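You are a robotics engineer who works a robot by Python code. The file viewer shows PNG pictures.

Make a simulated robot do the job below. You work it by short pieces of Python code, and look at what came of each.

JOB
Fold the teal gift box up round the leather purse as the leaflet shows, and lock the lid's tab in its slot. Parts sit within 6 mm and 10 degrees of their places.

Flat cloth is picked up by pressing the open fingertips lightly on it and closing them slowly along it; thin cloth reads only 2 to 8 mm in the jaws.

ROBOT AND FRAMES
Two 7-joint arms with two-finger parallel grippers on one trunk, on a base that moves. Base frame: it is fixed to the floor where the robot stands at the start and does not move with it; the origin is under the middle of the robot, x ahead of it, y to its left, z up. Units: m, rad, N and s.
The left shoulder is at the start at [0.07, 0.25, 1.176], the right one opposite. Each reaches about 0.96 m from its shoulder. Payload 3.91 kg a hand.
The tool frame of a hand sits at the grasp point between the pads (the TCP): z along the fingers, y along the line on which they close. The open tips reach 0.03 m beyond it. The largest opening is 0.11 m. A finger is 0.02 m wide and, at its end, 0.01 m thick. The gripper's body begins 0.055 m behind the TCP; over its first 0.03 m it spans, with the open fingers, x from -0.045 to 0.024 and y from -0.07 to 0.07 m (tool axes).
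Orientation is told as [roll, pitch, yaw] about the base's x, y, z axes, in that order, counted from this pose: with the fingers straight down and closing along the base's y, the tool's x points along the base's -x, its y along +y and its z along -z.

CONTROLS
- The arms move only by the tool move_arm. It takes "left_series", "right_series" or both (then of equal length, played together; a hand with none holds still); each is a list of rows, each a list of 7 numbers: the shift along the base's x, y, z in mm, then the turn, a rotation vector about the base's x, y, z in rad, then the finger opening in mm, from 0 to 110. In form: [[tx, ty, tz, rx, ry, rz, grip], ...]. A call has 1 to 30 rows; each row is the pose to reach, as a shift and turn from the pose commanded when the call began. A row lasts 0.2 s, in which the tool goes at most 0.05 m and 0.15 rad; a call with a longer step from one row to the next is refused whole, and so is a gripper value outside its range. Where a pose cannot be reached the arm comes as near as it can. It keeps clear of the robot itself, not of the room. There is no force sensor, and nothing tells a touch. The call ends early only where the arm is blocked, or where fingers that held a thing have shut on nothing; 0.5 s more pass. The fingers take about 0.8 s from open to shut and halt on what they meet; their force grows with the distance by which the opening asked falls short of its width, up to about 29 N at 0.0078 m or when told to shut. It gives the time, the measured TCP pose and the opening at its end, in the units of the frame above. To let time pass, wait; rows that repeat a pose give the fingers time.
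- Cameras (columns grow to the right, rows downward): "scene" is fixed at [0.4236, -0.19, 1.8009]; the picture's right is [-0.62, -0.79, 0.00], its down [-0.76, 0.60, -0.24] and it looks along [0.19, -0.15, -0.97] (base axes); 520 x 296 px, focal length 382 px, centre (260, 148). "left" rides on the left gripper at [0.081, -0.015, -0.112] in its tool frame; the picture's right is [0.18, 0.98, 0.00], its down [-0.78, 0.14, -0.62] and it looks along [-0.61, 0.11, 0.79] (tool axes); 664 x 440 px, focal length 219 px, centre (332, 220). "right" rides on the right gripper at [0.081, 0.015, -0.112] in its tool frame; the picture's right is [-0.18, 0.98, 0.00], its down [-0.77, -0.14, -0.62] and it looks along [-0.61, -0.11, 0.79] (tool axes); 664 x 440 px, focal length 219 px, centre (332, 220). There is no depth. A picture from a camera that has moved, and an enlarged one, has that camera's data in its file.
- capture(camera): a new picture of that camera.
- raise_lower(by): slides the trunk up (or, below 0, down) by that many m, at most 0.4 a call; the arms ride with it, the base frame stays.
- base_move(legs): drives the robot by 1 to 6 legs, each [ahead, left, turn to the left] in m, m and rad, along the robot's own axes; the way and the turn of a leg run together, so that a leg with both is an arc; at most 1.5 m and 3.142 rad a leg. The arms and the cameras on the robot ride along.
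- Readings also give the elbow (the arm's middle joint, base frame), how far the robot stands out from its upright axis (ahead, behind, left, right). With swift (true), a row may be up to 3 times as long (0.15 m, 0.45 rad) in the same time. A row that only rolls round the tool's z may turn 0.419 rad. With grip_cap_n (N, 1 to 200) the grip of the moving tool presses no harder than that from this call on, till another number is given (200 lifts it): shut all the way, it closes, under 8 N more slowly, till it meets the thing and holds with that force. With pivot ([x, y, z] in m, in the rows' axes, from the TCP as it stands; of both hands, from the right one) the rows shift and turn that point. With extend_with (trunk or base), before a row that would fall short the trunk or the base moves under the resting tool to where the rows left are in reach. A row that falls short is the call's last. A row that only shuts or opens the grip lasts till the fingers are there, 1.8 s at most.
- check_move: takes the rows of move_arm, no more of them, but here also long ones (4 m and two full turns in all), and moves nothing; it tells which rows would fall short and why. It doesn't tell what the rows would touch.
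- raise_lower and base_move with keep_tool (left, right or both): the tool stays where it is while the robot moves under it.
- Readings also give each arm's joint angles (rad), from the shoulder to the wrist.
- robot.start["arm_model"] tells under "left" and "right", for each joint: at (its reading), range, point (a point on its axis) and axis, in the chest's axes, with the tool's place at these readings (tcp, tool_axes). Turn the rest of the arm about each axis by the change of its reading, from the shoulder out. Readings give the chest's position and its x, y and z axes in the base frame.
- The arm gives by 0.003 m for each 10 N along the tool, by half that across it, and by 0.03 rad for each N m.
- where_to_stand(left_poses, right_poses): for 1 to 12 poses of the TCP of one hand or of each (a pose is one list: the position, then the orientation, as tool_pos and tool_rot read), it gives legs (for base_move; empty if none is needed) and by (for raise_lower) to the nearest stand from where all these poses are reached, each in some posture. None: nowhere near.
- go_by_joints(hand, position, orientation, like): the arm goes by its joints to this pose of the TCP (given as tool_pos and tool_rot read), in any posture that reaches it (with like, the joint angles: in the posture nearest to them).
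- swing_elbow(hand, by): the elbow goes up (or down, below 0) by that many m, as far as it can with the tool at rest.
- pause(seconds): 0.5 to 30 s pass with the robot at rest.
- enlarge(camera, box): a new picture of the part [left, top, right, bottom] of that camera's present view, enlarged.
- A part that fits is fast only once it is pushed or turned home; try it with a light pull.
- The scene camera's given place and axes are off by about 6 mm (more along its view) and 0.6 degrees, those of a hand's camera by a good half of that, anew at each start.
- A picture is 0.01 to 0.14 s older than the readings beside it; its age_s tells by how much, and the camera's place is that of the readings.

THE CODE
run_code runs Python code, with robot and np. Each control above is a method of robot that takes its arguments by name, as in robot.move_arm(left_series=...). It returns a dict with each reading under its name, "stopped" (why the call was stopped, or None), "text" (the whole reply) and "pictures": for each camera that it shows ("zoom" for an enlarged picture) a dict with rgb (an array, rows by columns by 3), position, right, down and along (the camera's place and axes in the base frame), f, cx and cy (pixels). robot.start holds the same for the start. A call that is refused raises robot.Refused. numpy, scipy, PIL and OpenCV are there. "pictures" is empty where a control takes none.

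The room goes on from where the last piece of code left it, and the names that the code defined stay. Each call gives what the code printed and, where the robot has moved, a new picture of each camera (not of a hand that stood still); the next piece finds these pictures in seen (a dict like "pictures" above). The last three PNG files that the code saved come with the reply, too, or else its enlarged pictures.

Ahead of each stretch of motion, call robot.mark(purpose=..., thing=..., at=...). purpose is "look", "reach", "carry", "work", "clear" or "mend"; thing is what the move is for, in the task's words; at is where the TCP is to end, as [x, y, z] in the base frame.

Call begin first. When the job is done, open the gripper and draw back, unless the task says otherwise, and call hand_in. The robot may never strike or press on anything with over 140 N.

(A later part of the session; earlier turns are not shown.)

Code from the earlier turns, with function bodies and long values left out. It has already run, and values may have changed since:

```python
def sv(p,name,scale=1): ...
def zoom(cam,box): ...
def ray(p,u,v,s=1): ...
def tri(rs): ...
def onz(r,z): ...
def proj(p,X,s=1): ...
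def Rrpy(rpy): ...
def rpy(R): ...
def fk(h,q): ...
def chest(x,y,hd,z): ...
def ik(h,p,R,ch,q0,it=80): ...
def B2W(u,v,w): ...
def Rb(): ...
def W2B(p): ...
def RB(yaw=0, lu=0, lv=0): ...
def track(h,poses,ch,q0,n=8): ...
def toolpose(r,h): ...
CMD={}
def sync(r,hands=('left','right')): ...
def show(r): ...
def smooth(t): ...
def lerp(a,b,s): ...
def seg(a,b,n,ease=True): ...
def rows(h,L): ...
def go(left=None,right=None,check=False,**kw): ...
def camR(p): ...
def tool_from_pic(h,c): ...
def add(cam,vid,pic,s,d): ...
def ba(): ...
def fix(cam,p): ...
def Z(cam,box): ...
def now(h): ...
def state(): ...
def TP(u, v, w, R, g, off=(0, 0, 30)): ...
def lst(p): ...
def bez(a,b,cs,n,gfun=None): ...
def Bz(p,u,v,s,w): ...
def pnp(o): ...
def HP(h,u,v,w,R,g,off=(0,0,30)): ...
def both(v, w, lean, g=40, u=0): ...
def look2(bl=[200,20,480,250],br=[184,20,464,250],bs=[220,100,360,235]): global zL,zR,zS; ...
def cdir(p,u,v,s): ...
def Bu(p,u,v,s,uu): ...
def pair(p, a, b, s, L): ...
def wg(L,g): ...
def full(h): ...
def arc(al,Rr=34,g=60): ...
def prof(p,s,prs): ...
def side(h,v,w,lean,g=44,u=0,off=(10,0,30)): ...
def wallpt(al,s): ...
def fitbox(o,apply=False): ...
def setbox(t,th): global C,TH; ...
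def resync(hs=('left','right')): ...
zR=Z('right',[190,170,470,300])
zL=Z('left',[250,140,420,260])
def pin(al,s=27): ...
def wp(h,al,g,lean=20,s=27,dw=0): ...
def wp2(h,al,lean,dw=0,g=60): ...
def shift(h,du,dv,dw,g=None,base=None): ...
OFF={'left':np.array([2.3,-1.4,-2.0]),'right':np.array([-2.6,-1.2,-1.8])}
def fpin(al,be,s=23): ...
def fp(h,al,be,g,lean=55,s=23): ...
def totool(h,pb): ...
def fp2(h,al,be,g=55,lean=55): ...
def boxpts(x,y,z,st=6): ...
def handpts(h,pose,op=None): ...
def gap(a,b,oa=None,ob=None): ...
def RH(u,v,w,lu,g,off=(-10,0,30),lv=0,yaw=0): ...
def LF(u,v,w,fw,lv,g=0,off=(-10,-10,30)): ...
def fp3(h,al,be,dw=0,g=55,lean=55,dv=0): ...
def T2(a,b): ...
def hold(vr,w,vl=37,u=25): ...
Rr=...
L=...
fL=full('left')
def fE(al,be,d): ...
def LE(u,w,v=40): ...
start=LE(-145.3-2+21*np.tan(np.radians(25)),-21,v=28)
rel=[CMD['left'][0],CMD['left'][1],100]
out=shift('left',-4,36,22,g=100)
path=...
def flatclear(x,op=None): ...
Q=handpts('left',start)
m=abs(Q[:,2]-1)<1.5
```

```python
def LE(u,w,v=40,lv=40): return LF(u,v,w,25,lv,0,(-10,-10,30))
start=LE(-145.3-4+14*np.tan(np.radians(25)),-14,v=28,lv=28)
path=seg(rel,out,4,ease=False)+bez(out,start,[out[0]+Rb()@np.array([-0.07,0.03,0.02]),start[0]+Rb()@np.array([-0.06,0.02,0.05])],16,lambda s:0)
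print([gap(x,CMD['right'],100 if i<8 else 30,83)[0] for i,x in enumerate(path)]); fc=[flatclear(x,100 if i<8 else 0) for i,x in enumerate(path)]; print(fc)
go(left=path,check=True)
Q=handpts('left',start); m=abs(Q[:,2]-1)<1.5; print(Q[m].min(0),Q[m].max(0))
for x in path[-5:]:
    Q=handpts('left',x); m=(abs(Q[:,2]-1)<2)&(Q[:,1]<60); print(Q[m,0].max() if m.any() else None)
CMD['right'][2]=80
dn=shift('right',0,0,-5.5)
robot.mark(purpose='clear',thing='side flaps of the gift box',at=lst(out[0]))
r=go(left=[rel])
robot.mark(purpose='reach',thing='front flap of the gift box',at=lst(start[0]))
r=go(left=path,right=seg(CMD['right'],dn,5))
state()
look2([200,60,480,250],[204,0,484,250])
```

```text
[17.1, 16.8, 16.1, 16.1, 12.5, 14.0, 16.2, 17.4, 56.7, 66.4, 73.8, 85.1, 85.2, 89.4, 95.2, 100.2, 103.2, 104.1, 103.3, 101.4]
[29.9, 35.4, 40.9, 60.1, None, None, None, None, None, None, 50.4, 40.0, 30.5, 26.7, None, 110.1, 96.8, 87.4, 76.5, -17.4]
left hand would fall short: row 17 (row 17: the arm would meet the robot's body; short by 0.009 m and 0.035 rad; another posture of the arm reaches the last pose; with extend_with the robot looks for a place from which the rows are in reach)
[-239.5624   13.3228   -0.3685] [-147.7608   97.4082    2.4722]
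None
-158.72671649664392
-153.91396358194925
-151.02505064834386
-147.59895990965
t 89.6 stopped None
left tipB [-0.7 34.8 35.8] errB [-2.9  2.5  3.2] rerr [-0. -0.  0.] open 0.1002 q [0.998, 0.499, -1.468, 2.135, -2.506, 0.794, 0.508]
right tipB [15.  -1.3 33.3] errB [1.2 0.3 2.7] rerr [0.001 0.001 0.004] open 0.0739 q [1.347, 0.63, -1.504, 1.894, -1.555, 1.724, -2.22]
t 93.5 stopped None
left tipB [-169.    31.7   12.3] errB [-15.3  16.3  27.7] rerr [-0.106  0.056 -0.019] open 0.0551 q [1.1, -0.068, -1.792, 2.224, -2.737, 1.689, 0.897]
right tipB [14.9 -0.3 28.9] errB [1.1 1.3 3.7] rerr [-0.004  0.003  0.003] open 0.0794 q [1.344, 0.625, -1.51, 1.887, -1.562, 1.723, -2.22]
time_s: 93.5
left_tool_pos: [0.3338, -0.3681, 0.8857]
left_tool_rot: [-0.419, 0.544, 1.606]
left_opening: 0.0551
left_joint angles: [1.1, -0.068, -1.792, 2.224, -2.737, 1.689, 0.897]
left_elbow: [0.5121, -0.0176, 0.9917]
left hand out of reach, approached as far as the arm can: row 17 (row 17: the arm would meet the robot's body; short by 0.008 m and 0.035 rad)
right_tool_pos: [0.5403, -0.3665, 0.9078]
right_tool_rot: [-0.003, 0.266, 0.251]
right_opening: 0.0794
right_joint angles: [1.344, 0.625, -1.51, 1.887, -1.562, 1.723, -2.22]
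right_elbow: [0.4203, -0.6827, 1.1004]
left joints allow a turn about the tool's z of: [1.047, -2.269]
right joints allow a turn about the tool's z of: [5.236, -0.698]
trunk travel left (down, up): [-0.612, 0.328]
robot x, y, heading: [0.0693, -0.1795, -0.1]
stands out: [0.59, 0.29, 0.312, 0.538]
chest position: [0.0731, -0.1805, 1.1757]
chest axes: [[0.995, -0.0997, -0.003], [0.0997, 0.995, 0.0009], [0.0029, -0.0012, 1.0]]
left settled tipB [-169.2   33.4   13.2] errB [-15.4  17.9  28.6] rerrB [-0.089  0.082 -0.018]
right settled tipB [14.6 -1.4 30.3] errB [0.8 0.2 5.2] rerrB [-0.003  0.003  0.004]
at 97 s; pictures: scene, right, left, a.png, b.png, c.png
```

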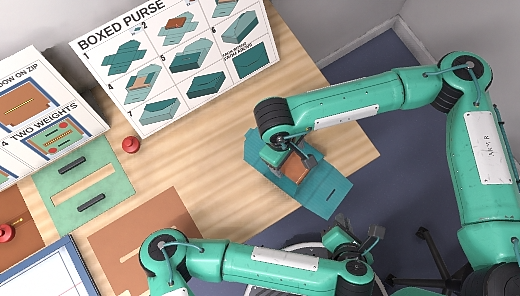

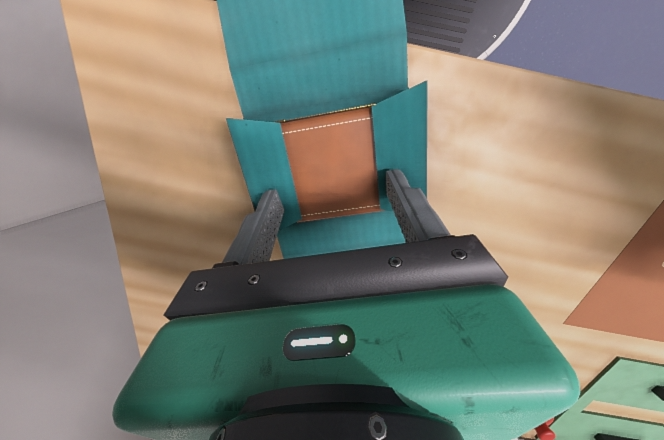

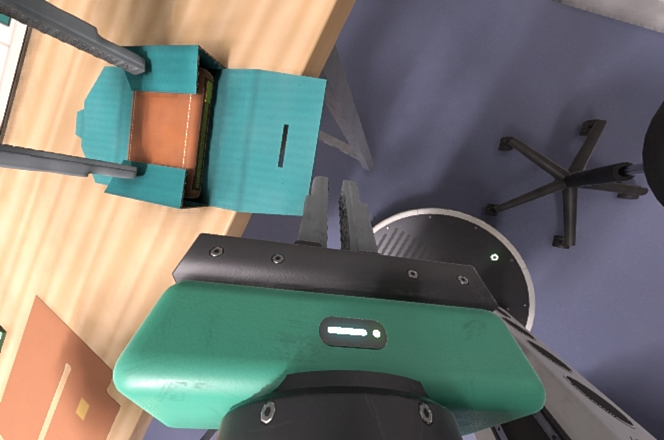

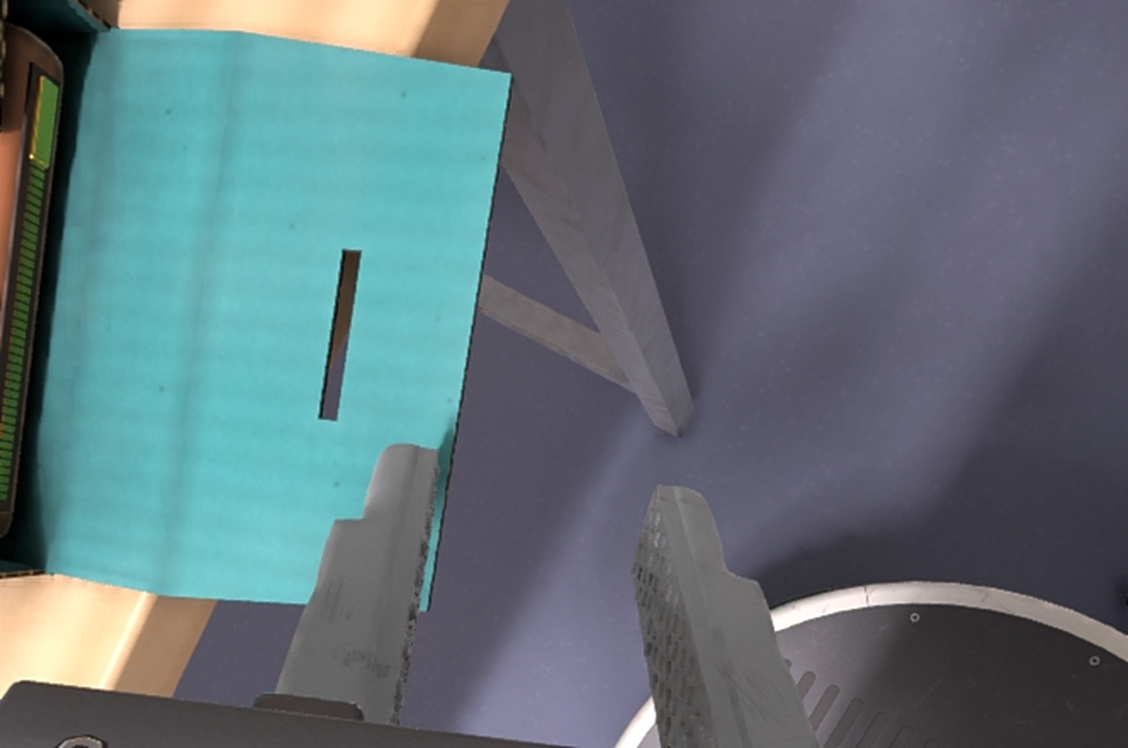

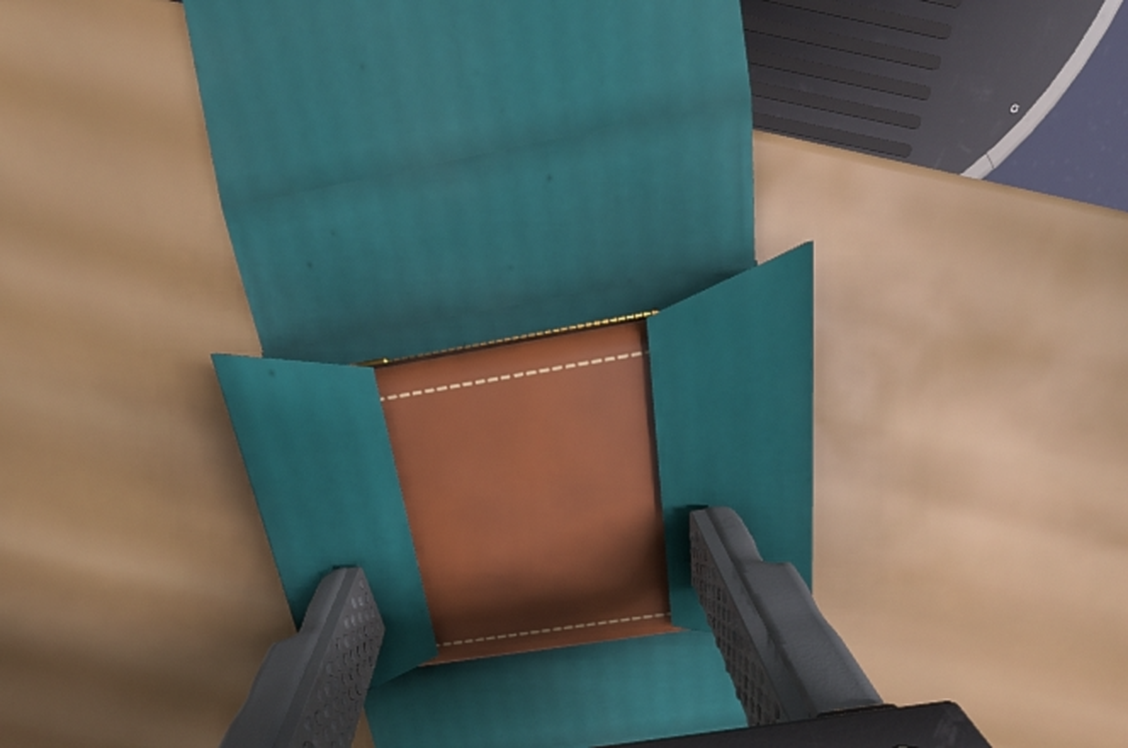

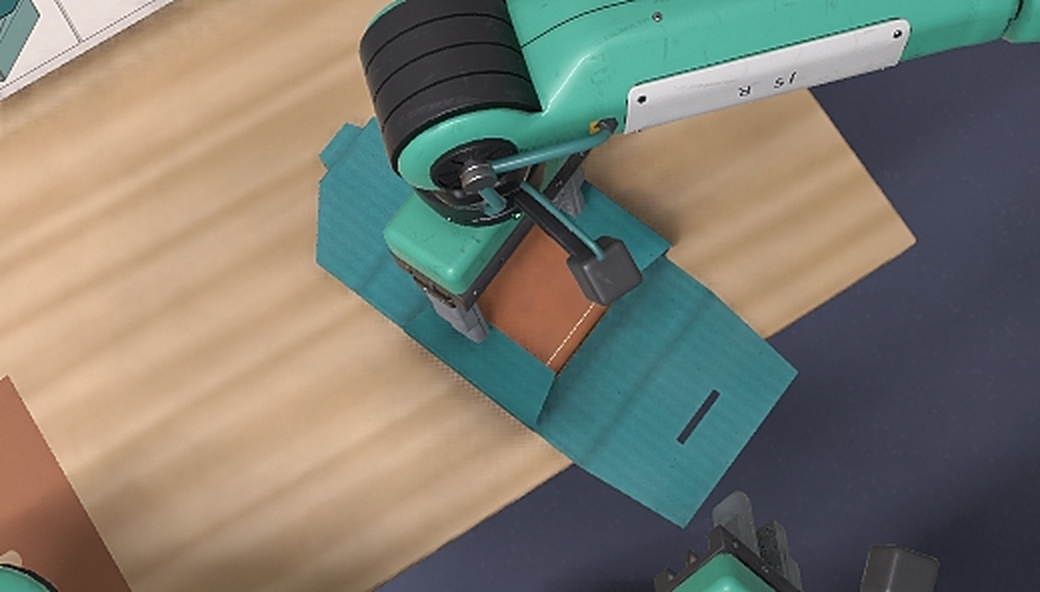

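```python
resync(('left',)); CMD['left'][2]=0
print('row17 minus resync',Rb().T@(path[16][0]-CMD['left'][0])*1000)
def tipF(al,be): return fE(al,be,66)
def frontpath(v0=30):
    out=[]
    for t,ov,ex in ((1.5,14,0),(4,14,0.4),(7.5,14,0.6),(11.5,14,0.8),(16,14.5,1),(21,15,1),(26,16,1),(31,17,1)):
        u,w=tipF(t,t); out.append(LE(u+ex+ov*np.tan(np.radians(25)),w-ov,v0+t/31*5,36+t/31*4))
    for i,(al,be,d) in enumerate(((38,36,46),(46,40,44),(55,44,42),(64,47,41),(73,50,40),(81,52,39),(87,54,39),(90,55,39))):
        out.append(LE(*fE(al,be,d),v0+5+5*(i+1)/8,40))
    return out
start=LE(-145.3-4+14*np.tan(np.radians(25)),-14,v=30,lv=36)
FP=frontpath()
app=bez(CMD['left'],start,[start[0]+Rb()@np.array([-0.012,0.005,0.008])],5)
go(left=app+FP,check=True)
print([gap(x,CMD['right'],0,80)[0] for x in FP])
zL=Z('left',[60,20,400,240]); sv(zL,'a.png',1.7)
```

```text
row17 minus resync [ 0.1136 -4.5778 -5.175 ]
every row is in reach
[100.0, 95.4, 88.4, 79.7, 69.4, 57.9, 47.5, 39.0, 33.5, 32.5, 32.9, 33.5, 32.1, 23.5, 17.0, 13.7]
at 97 s; pictures: scene, left, a.png
```

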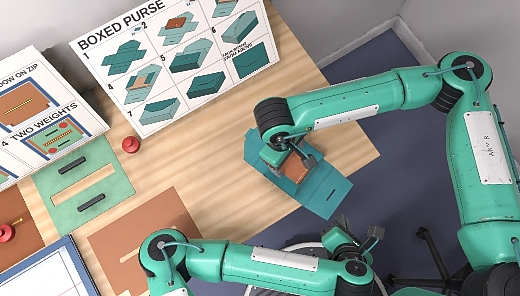

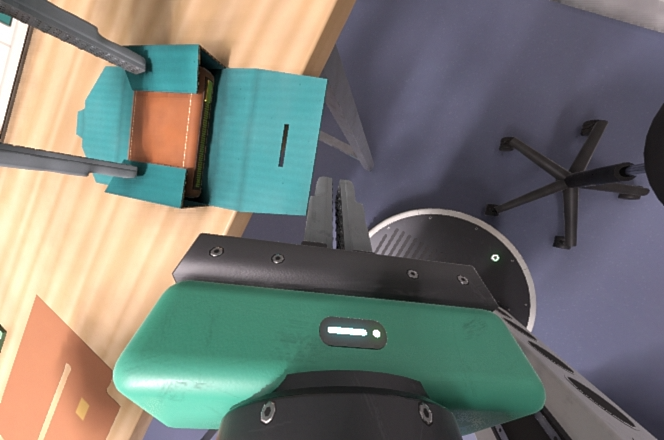

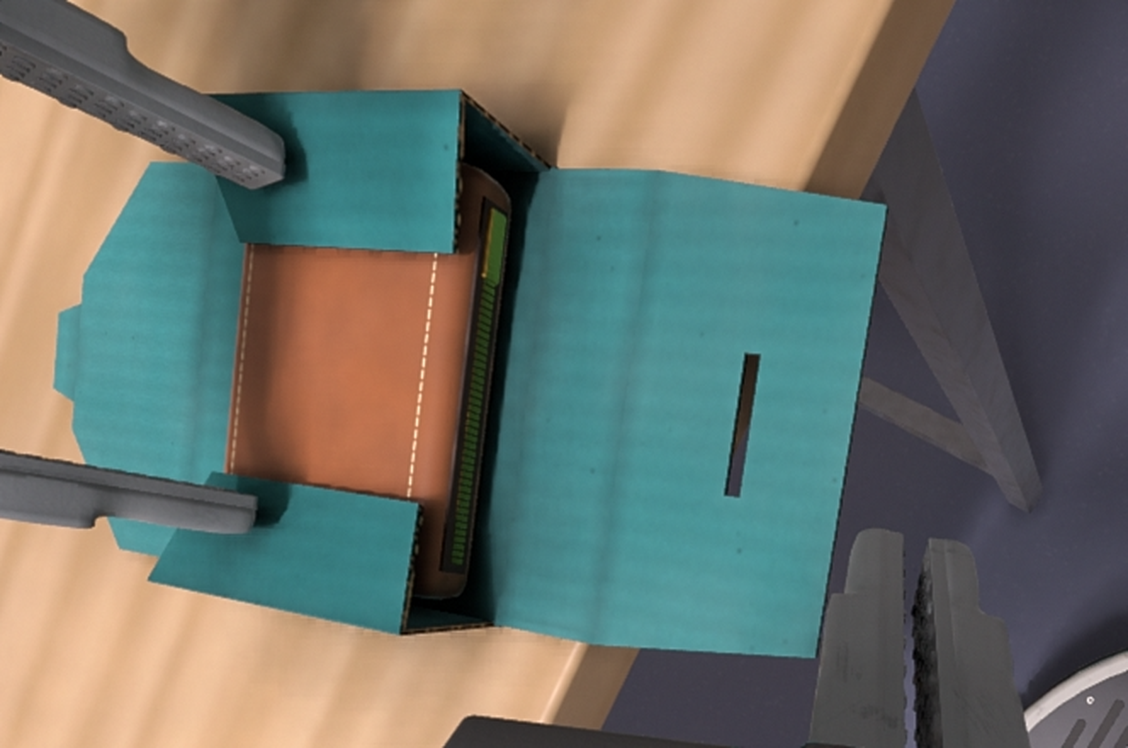

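```python
fitbox([(zL,1.7,'frontR',(886,205)),(zL,1.7,'frontL',(814,658)),(zL,1.7,'baseFR',(553,168)),(zL,1.7,'baseFL',(492,625))])
print('walls',Bu(zL,459,90,1.7,-45.6),Bu(zL,553,168,1.7,-45.6),Bu(zL,401,634,1.7,-45.6),Bu(zL,492,625,1.7,-45.6),'tips',Bu(zL,454,252,1.7,-37.6),Bu(zL,417,503,1.7,-37.6))
robot.mark(purpose='reach',thing='front flap of the gift box',at=lst(start[0]))
r=go(left=app,grip_cap_n=20)
state()
zL=Z('left',[160,60,420,250]); sv(zL,'a.png',1.7)
zS=Z('scene',[290,190,370,250]); sv(zS,'b.png',2)
```

```text
shift [-1.3 -0.2] turn -0.46 res [[0.3, -0.5], [-0.0, -0.1], [-0.7, 0.1], [0.5, 0.5]]
walls [-45.6 -63.9  30. ] [-45.6 -65.   -1. ] [-45.6  67.3  29.7] [-45.6  64.2   1.3] tips [-37.6 -31.4  19.5] [-37.6  33.8  22.2]
t 98.8 stopped None
left tipB [-153.3   22.5  -11.1] errB [-1.3  1.9  3.9] rerr [0.001 0.003 0.005] open 0.0001 q [1.096, -0.047, -1.869, 2.173, -2.859, 1.62, 0.867]
right tipB [15.1 -0.6 28.8] errB [1.3 1.1 3.7] rerr [-0.003  0.001  0.003] open 0.0794 q [1.342, 0.625, -1.51, 1.887, -1.564, 1.723, -2.22]
left settled tipB [-153.1   22.7  -12.5] errB [-1.1  2.1  2.5] rerrB [0.001 0.006 0.006]
right settled tipB [14.7 -1.6 30.4] errB [0.9 0.1 5.2] rerrB [-0.003  0.002  0.004]
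at 99 s; pictures: scene, left, a.png, b.png
```

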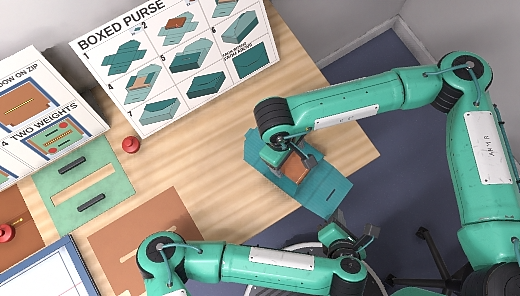

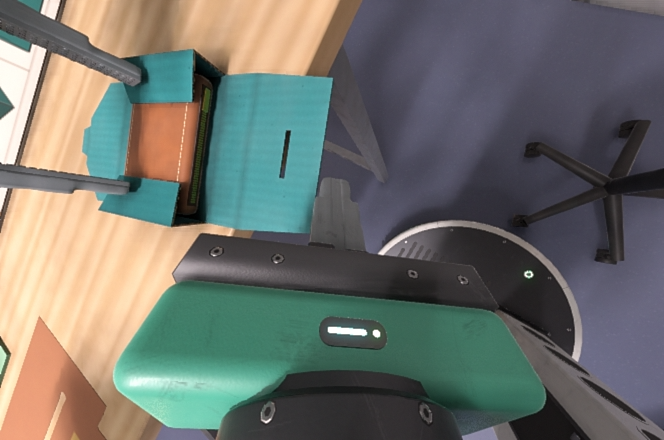

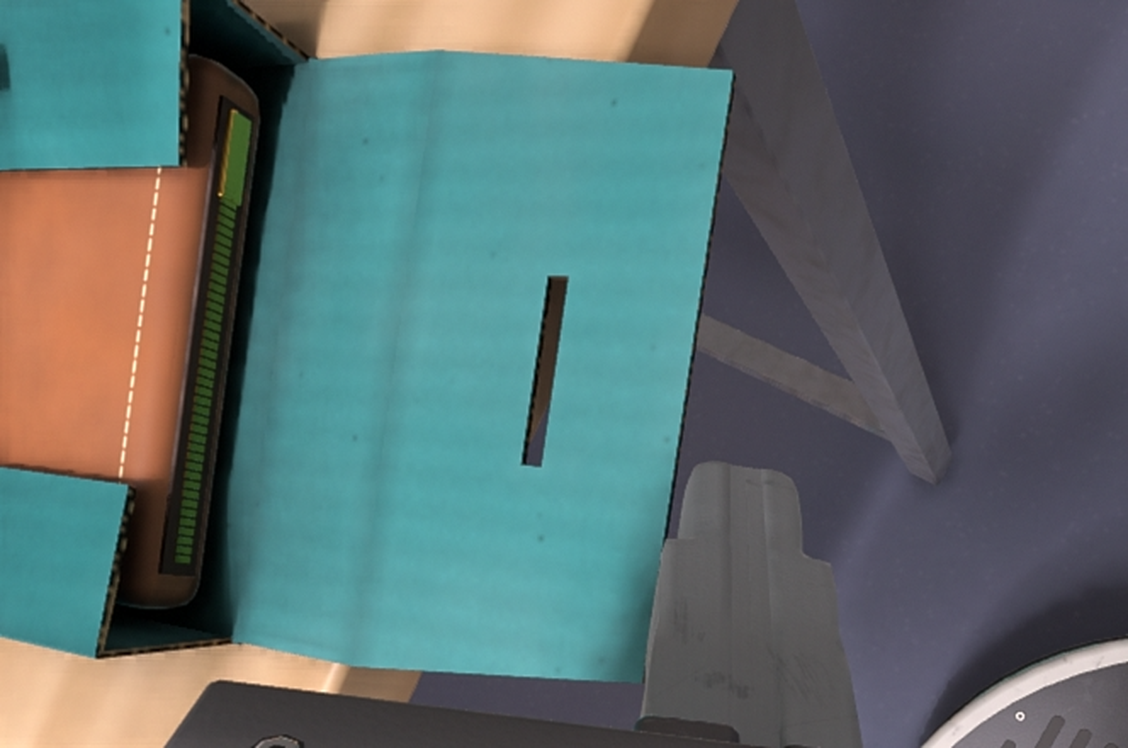

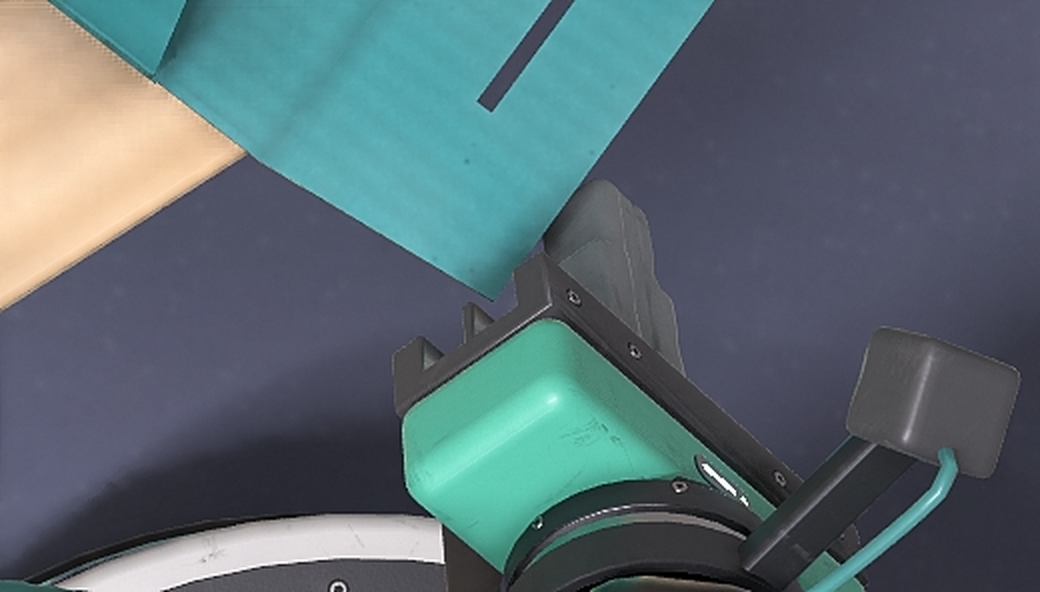

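```python
f=fitbox([(zL,1.7,'frontR',(733,70)),(zL,1.7,'frontL',(644,682)),(zL,1.7,'baseFR',(305,61)),(zL,1.7,'baseFL',(231,641))])
OFF['left']=np.array([0.8,-1.6,-2.3])
FP=frontpath()
robot.mark(purpose='work',thing='front flap of the gift box',at=lst(FP[-1][0]))
r=go(left=FP[:11])
state()
look2([160,40,420,250],[204,0,484,250])
```

```text
shift [-0.   1.3] turn -0.03 res [[-0.5, -0.1], [-0.3, 0.1], [0.5, -0.0], [0.3, 0.0]]
t 101.3 stopped None
left tipB [-72.2  28.6  72.3] errB [-1.7  0.9  3.5] rerr [0.001 0.001 0.003] open 0.0001 q [1.312, 0.14, -1.719, 2.274, -2.679, 1.461, 0.796]
right tipB [17.2 -0.7 29.9] errB [3.4 0.8 4.8] rerr [-0.001  0.001  0.003] open 0.08 q [1.342, 0.625, -1.51, 1.888, -1.567, 1.719, -2.222]
left settled tipB [-72.1  29.4  72.1] errB [-1.5  1.7  3.3] rerrB [0.    0.003 0.003]
right settled tipB [16.8 -0.8 30. ] errB [2.8 0.8 4.9] rerrB [-0.003 -0.003  0.004]
at 101 s; pictures: scene, left, a.png, b.png, c.png
```

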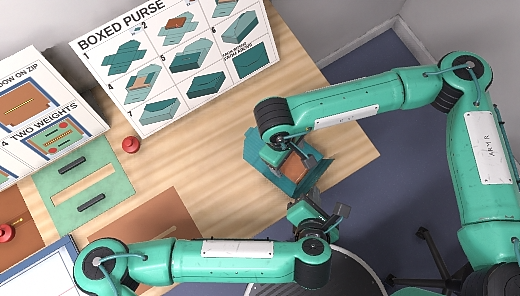

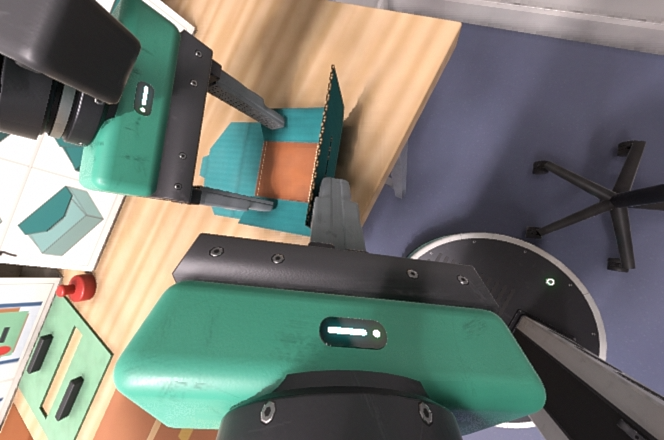

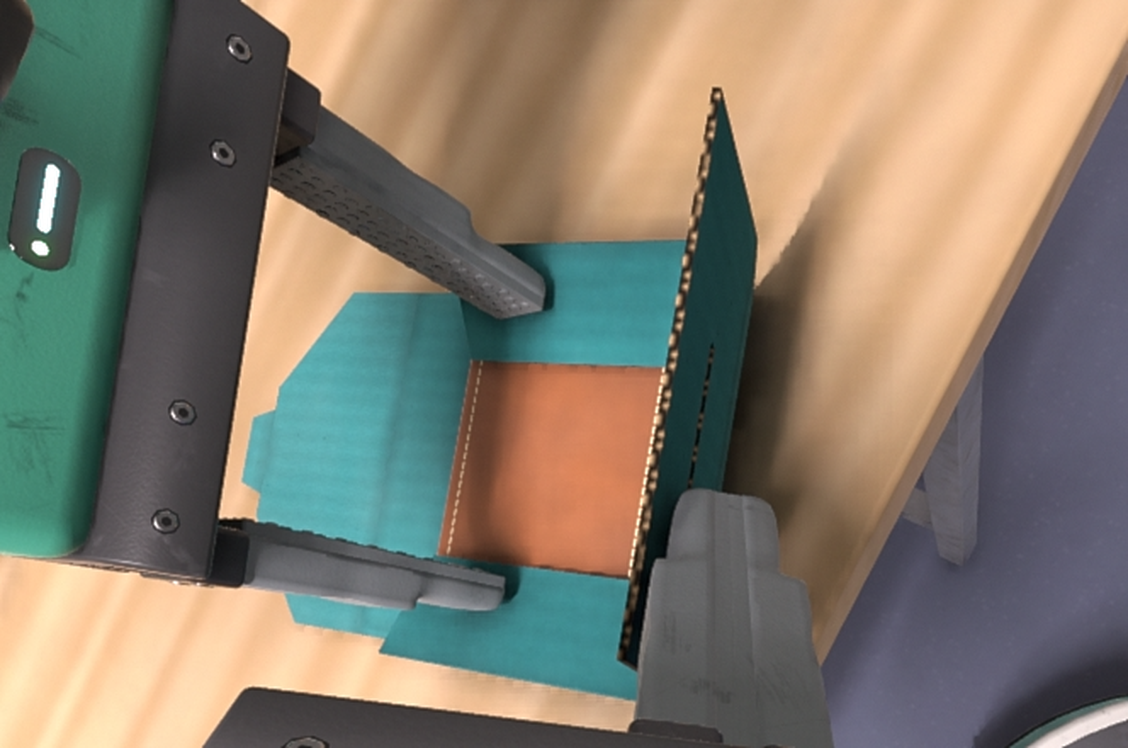

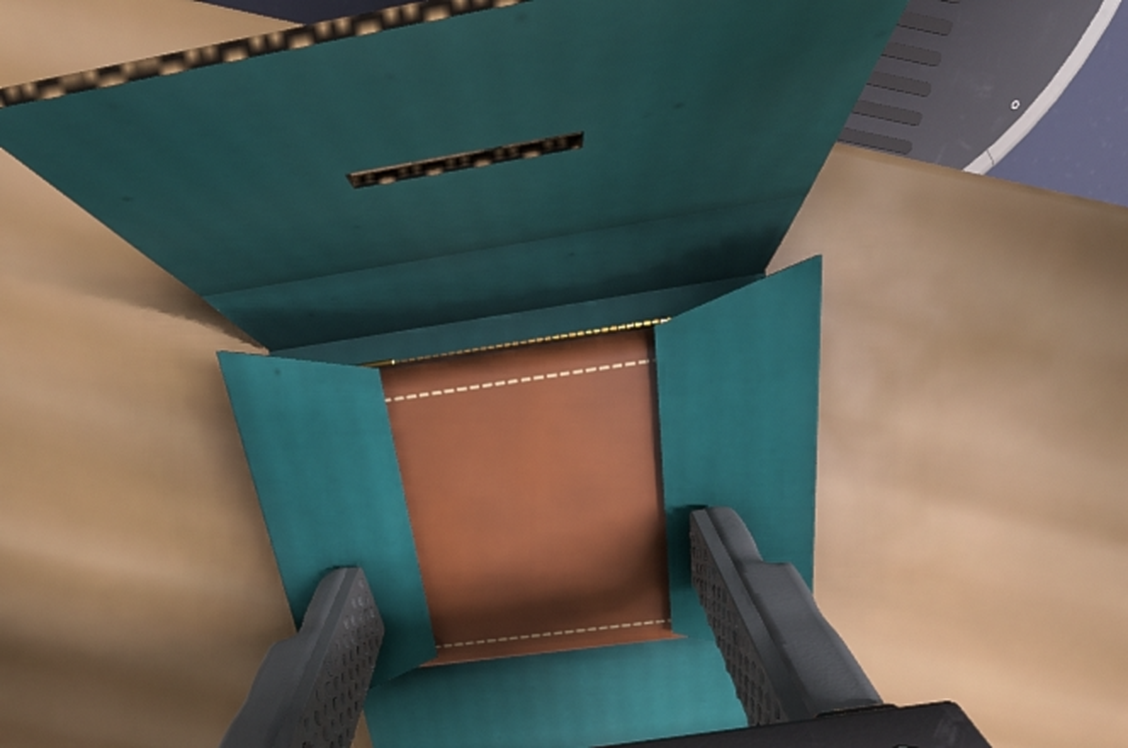

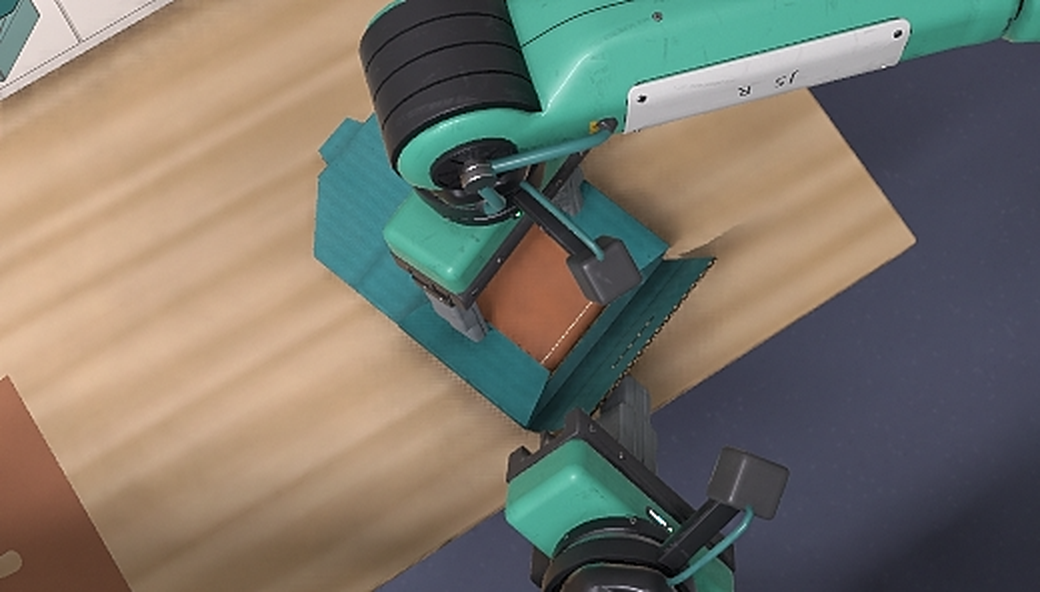

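```python
fR=full('right')
print('tipR',W2B(tri([ray(zL,716,88,1.7),ray(zS,717,258,2)])[0]).round(1),'creaseR',T2((757,243),(204,297)),'RhingeF',Bz(zR,218,351,1.7,31),'LhingeF',Bz(zR,822,255,1.7,31))
print('tip pair',pair(zL,(716,88),(622,660),1.7,111.6))
f=fitbox([(zL,1.7,'lidR',(354,293)),(zL,1.7,'lidL',(294,622))])
f=fitbox([(zR,1.7,'baseFR',(270,352)),(zR,1.7,'baseFL',(765,273))])
f=fitbox([(zS,2,'lidL',(314,255)),(zS,2,'tabL',(319,153)),(zS,2,'tabR',(347,118))])
print('slot',pair(zR,(355,188),(583,147),1.7,37),T2((712,345),(351,181)))
print('purse line',Bz(zR,388,400,1.7,19.8),Bz(zR,652,362,1.7,19.8),Bz(zR,437,647,1.7,19.8),Bz(zR,668,621,1.7,19.8))
```

```text
tipR [-67.5 -51.8  97. ] creaseR [-56.4 -61.5  29.3] RhingeF [-45.4 -61.6  31. ] LhingeF [-41.4  70.7  31. ]
tip pair (array([-67.5, -52.4,  96.7]), array([-64.5,  59.2,  96.7]))
shift [3.2 1.3] turn -1.8 res [[-0.0, -0.1], [0.0, 0.1]]
shift [1.1 1.7] turn -1.62 res [[-0.0, -1.0], [0.0, 1.0]]
shift [3.2 2.4] turn -1.67 res [[0.6, -0.7], [-0.8, 0.8], [0.2, -0.1]]
slot (array([-60.3, -15. ,  65.3]), array([-59.3,  21.9,  65.3])) [-61.4 -15.6  65.4]
purse line [-29.2 -28.7  19.8] [-27.   35.7  19.8] [ 36.5 -30.9  19.8] [38.4 33.9 19.8]
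at 101 s; pictures: none, as the robot has not moved
```

```python
setbox([2.6,1.8],np.radians(-1.7))
OFF['left']=np.array([1.5,-1.8,-2.5])
pts=[(-56,72),(-48,73.5),(-39,72.5),(-31,69.3),(-24,65),(-18.5,60.5),(-16,58)]
L=[LE(u,w,35+3*i/6,40+0.5*i) for i,(u,w) in enumerate(pts)]
dn=shift('right',0,0,-1.2)
print([gap(x,dn,0,80)[0] for x in L])
robot.mark(purpose='work',thing='front flap of the gift box',at=lst(L[-1][0]))
r=go(left=L,right=[dn])
state()
look2([160,40,420,250],[204,0,484,250])
```

```text
[33.4, 34.6, 33.3, 26.2, 19.8, 14.6, 12.4]
t 103.1 stopped None
left tipB [-29.   29.8  60.6] errB [-2.5  0.9  3.2] rerr [ 0.001 -0.002 -0.001] open 0.0001 q [1.304, 0.288, -1.726, 2.243, -2.723, 1.248, 0.691]
right tipB [14.6 -2.2 29.7] errB [3.3 0.9 5.8] rerr [-0.003 -0.001  0.004] open 0.08 q [1.342, 0.625, -1.51, 1.888, -1.569, 1.719, -2.22]
left settled tipB [-28.3  29.7  61.3] errB [-1.9  0.8  3.8] rerrB [ 0.001 -0.001  0.002]
right settled tipB [12.7 -3.8 29.4] errB [ 1.3 -0.7  5.6] rerrB [-0.004 -0.004  0.003]
at 103 s; pictures: scene, left, a.png, b.png, c.png
```

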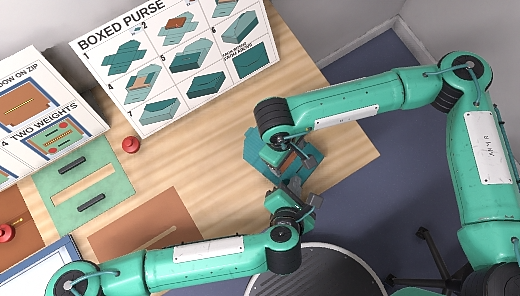

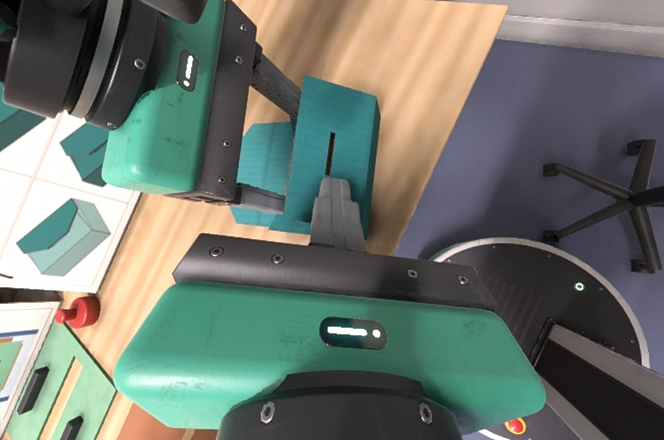

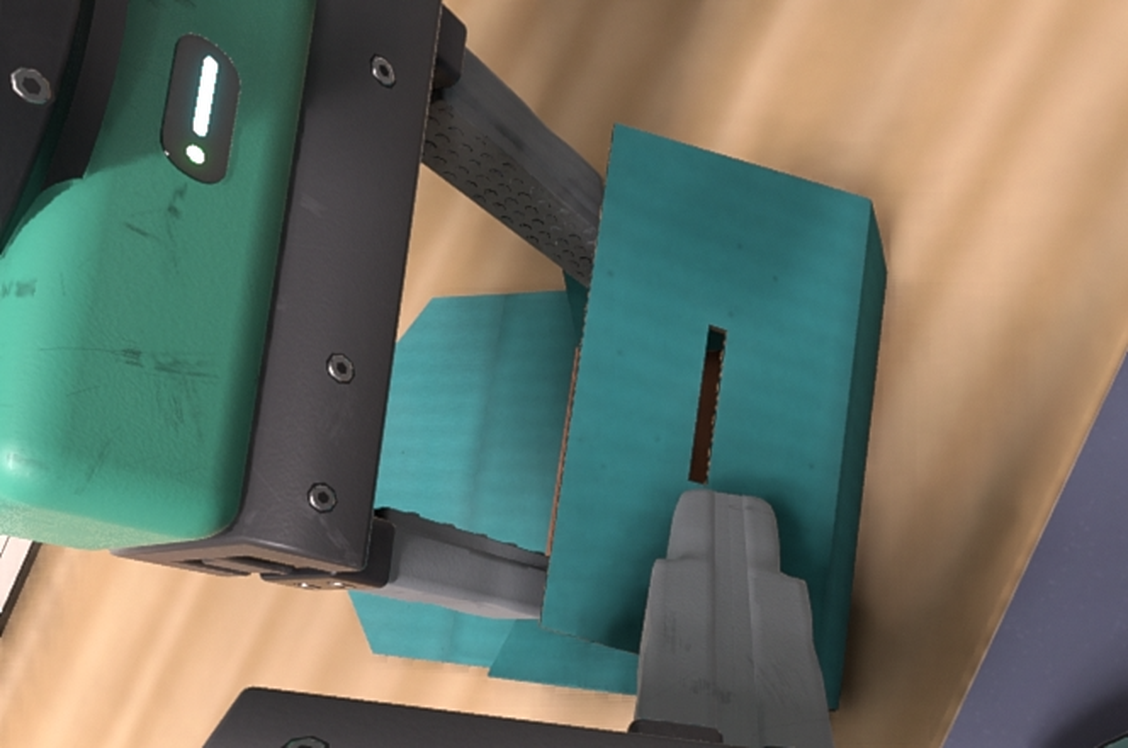

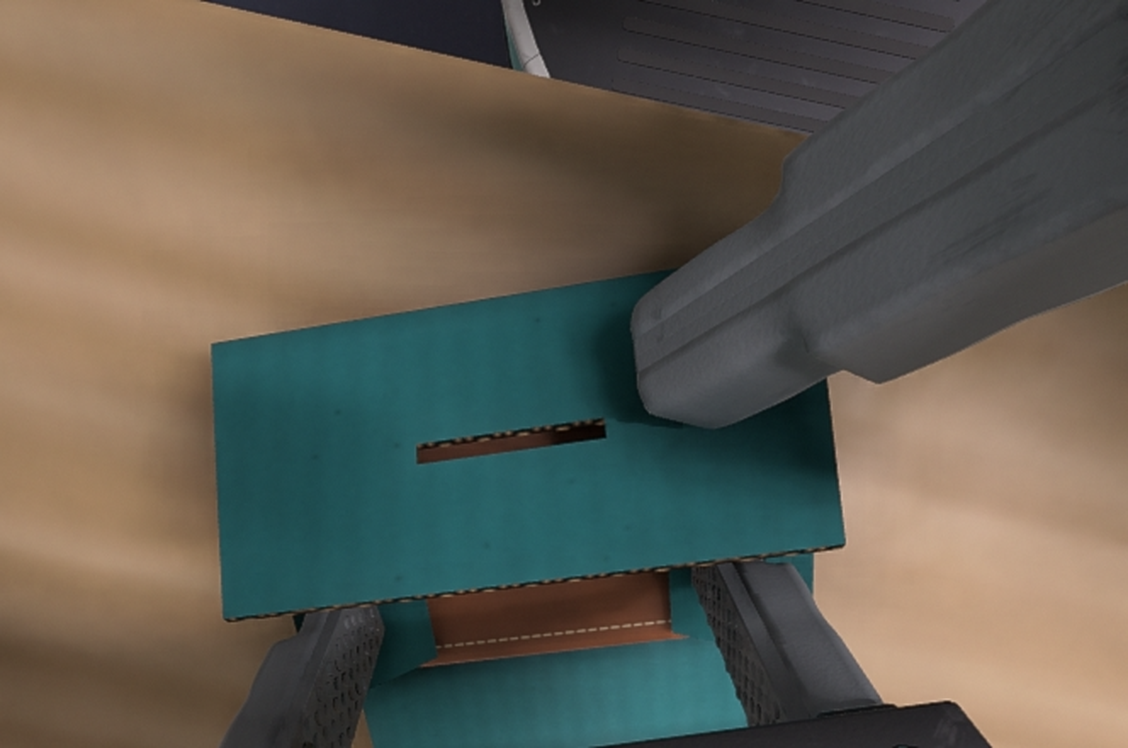

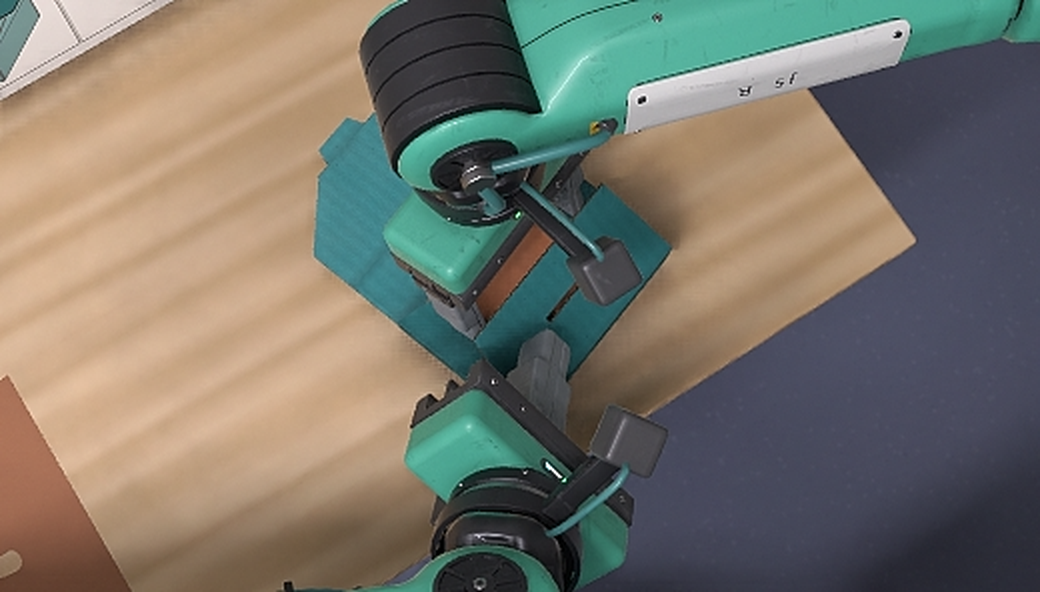

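```python
print('tipR',T2((615,125),(223,618)),'creaseR',T2((871,199),(212,345)),'baseFR',Bz(zL,887,272,1.7,0))
c=CMD['right']
R1=[shift('right',0,-0.4,4,g=76),shift('right',0.3,-0.9,9,g=76),shift('right',0.6,-1.2,15,g=76),shift('right',2,-1.2,22,g=76)]
tabpre=RH(147,0,16,0,46,off=(10,0,30))
R2=bez(R1[-1],tabpre,[R1[-1][0]+Rb()@np.array([0.03,0,0.025]),tabpre[0]+Rb()@np.array([-0.015,0,0.035])],11,lambda s:76 if s<0.25 else 46)
c0=CMD['left']
pts=[(-13.5,55),(-11,51),(-9,47),(-7.5,43.5),(-6.8,41),(-6.6,39),(-6.6,37.5)]
L=[c0]*6+[LE(u,w,38,43) for u,w in pts]
Rr=R1+R2; L+= [L[-1]]*(len(Rr)-len(L))
print([gap(a,b,0)[0] for a,b in zip(L,Rr)])
robot.mark(purpose='work',thing='front flap of the gift box',at=lst(L[-1][0]))
r=go(left=L,right=Rr)
state()
look2([160,40,420,250],[234,80,434,230])
```

```text
tipR [  1.2 -56.2  79. ] creaseR [-47.9 -64.   36.4] baseFR [-47.7 -66.2   0. ]
[11.5, 10.9, 10.2, 9.7, 12.9, 18.8, 25.7, 37.1, 51.2, 59.1, 55.0, 51.8, 50.4, 49.6, 49.5]
t 106.5 stopped None
left tipB [-18.3  30.8  42. ] errB [-1.3  2.1  5. ] rerr [-0.006 -0.001  0.003] open 0.0001 q [1.285, 0.309, -1.756, 2.215, -2.765, 1.197, 0.696]
right tipB [157.7   0.7  16.6] errB [2.4 1.5 2.1] rerr [-0.002  0.007  0.001] open 0.0457 q [1.365, 0.476, -1.506, 1.578, -1.752, 1.545, -2.36]
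left settled tipB [-18.2  31.   42.1] errB [-1.2  2.2  5. ] rerrB [-0.007  0.005  0.004]
right settled tipB [155.9  -0.8  16.9] errB [0.5 0.  2.4] rerrB [-0.001  0.004  0.   ]
at 107 s; pictures: scene, right, left, a.png, b.png, c.png
```

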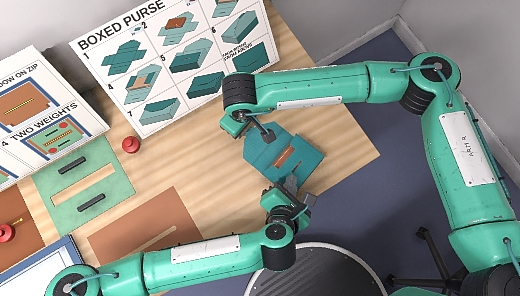

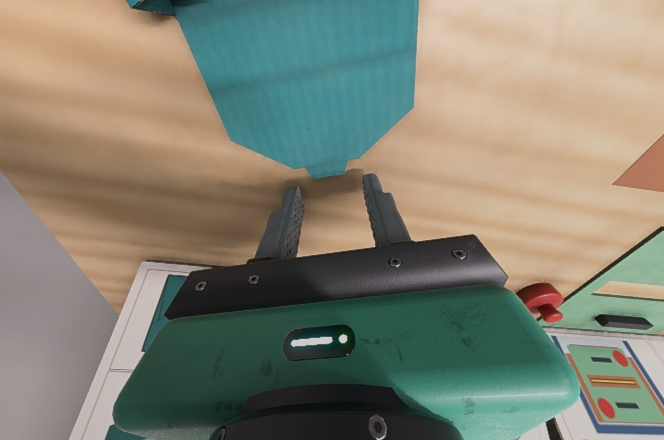

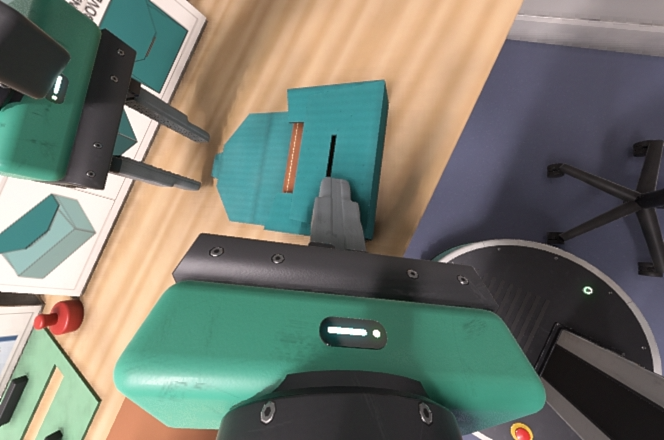

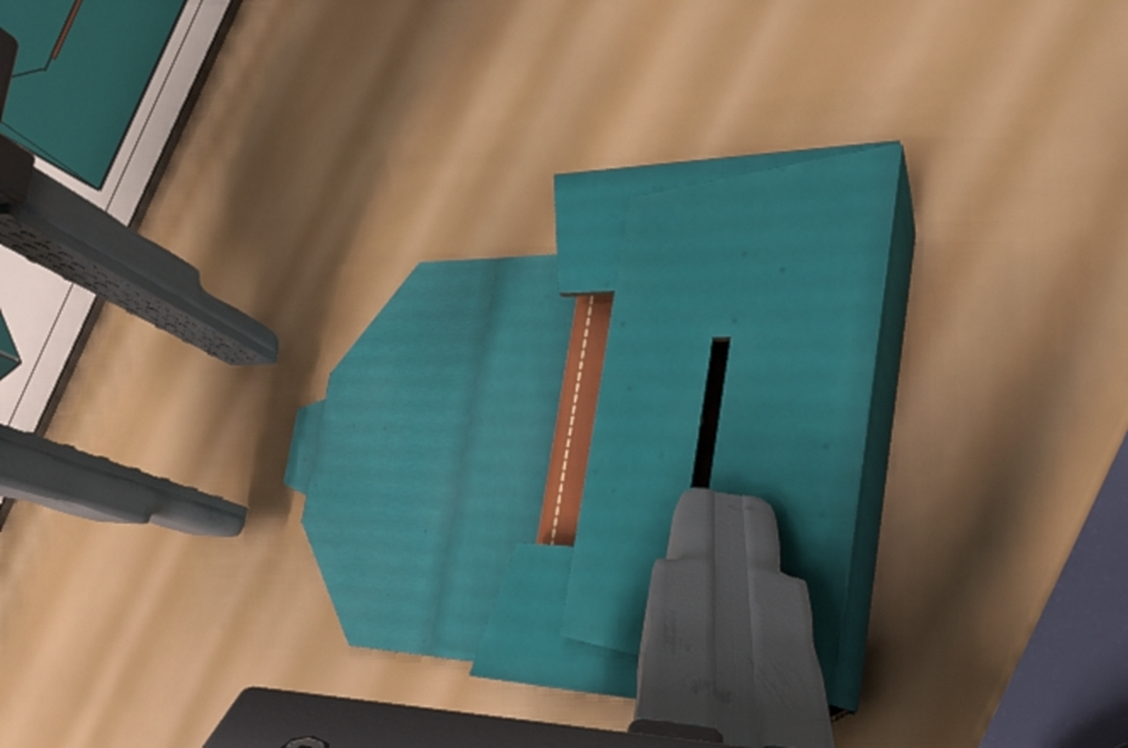

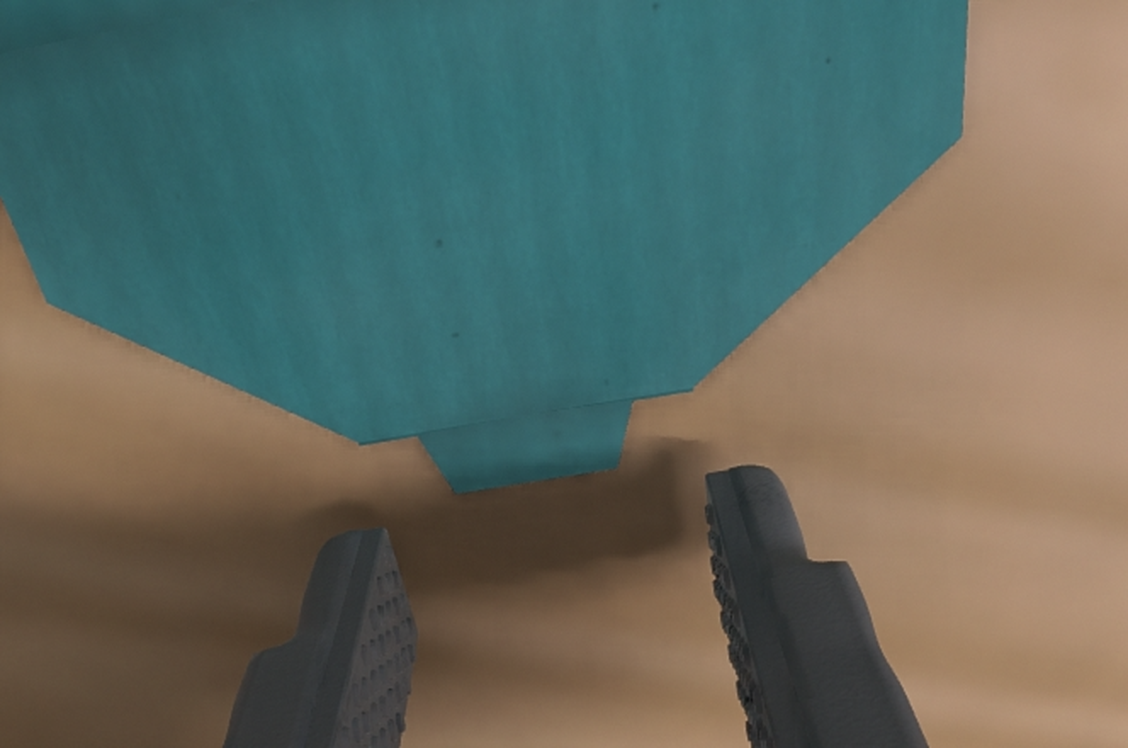

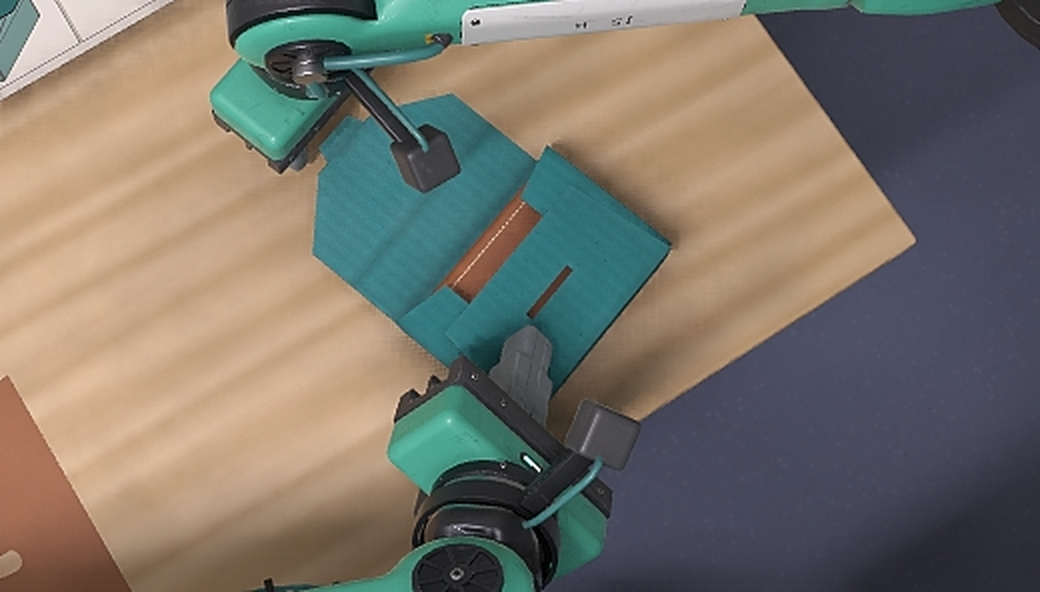

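```python
def TLS(a,b): return W2B(tri([ray(zL,*a,1.7),ray(zS,*b,2)])[0]).round(1)
print('lid',pair(zR,(47,302),(962,137),1.7,127.2))
for nm,a in (('lidtR',(359,444)),('lidtL',(693,389)),('rootR',(419,436)),('rootL',(633,401)),('tabR',(456,494)),('tabL',(618,468))): print(nm,Bz(zR,*a,1.7,2.4))
print('fingers',pair(zR,(385,528),(706,474),1.7,47.8))
print('side R back hinge',Bz(zL,554,175,1.7,32),'L',Bz(zL,470,676,1.7,32),'tips',Bz(zL,559,294,1.7,32),Bz(zL,517,543,1.7,32),'creaseR',Bz(zL,899,141,1.7,34.8),'slot',Bz(zL,713,339,1.7,34.8),Bz(zL,731,338,1.7,34.8),'lidR',Bz(zL,420,262,1.7,1.9),Bz(zL,349,645,1.7,1.9))
print('scene',Bz(zS,548,146,2,32),Bz(zS,399,321,2,32),[Bz(zS,*a,2,34.8) for a in ((567,265),(572,269),(527,315),(533,318))],Bz(zS,451,94,2,1.9),Bz(zS,313,254,2,1.9),'purse',Bz(zS,522,204,2,19.8),Bz(zS,454,284,2,19.8))
zt=Z('right',[285,145,375,200]); sv(zt,'a.png',1.5)
z=Z('left',[185,125,265,205]); sv(z,'b.png',1.5)
z=zoom('scene',[228,14,264,36]); sv(z,'c.png',2)
```

```text
lid (array([109.2, -65.7,   4.1]), array([110.7,  61.5,   4.1]))
lidtR [138.6 -28.6   2.4]
lidtL [139.1  23.5   2.4]
rootR [139.  -19.1   2.4]
rootL [139.4  14.3   2.4]
tabR [149.7 -15.7   2.4]
tabL [149.9  10.5   2.4]
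fingers (array([146.1, -24.7,  17.3]), array([146. ,  23.1,  17.3]))
side R back hinge [ 45.2 -66.8  32. ] L [45.9 68.  32. ] tips [ 37.9 -32.8  32. ] [38.6 33.5 32. ] creaseR [-45.6 -63.7  34.8] slot [ -7.4 -17.7  34.8] [-11.8 -17.8  34.8] lidR [112.2 -65.3   1.9] [113.1  62.7   1.9]
scene [ 44.8 -66.   32. ] [46.  66.6 32. ] [array([ -6.7, -17.4,  34.8]), array([-10.2, -17.4,  34.8]), array([-7. , 19.1, 34.8]), array([-10.7,  18.3,  34.8])] [112.6 -63.3   1.9] [113.   63.6   1.9] purse [ 36.2 -32.8  19.8] [36.8 28.5 19.8]
at 107 s; pictures: a.png, b.png, c.png
```

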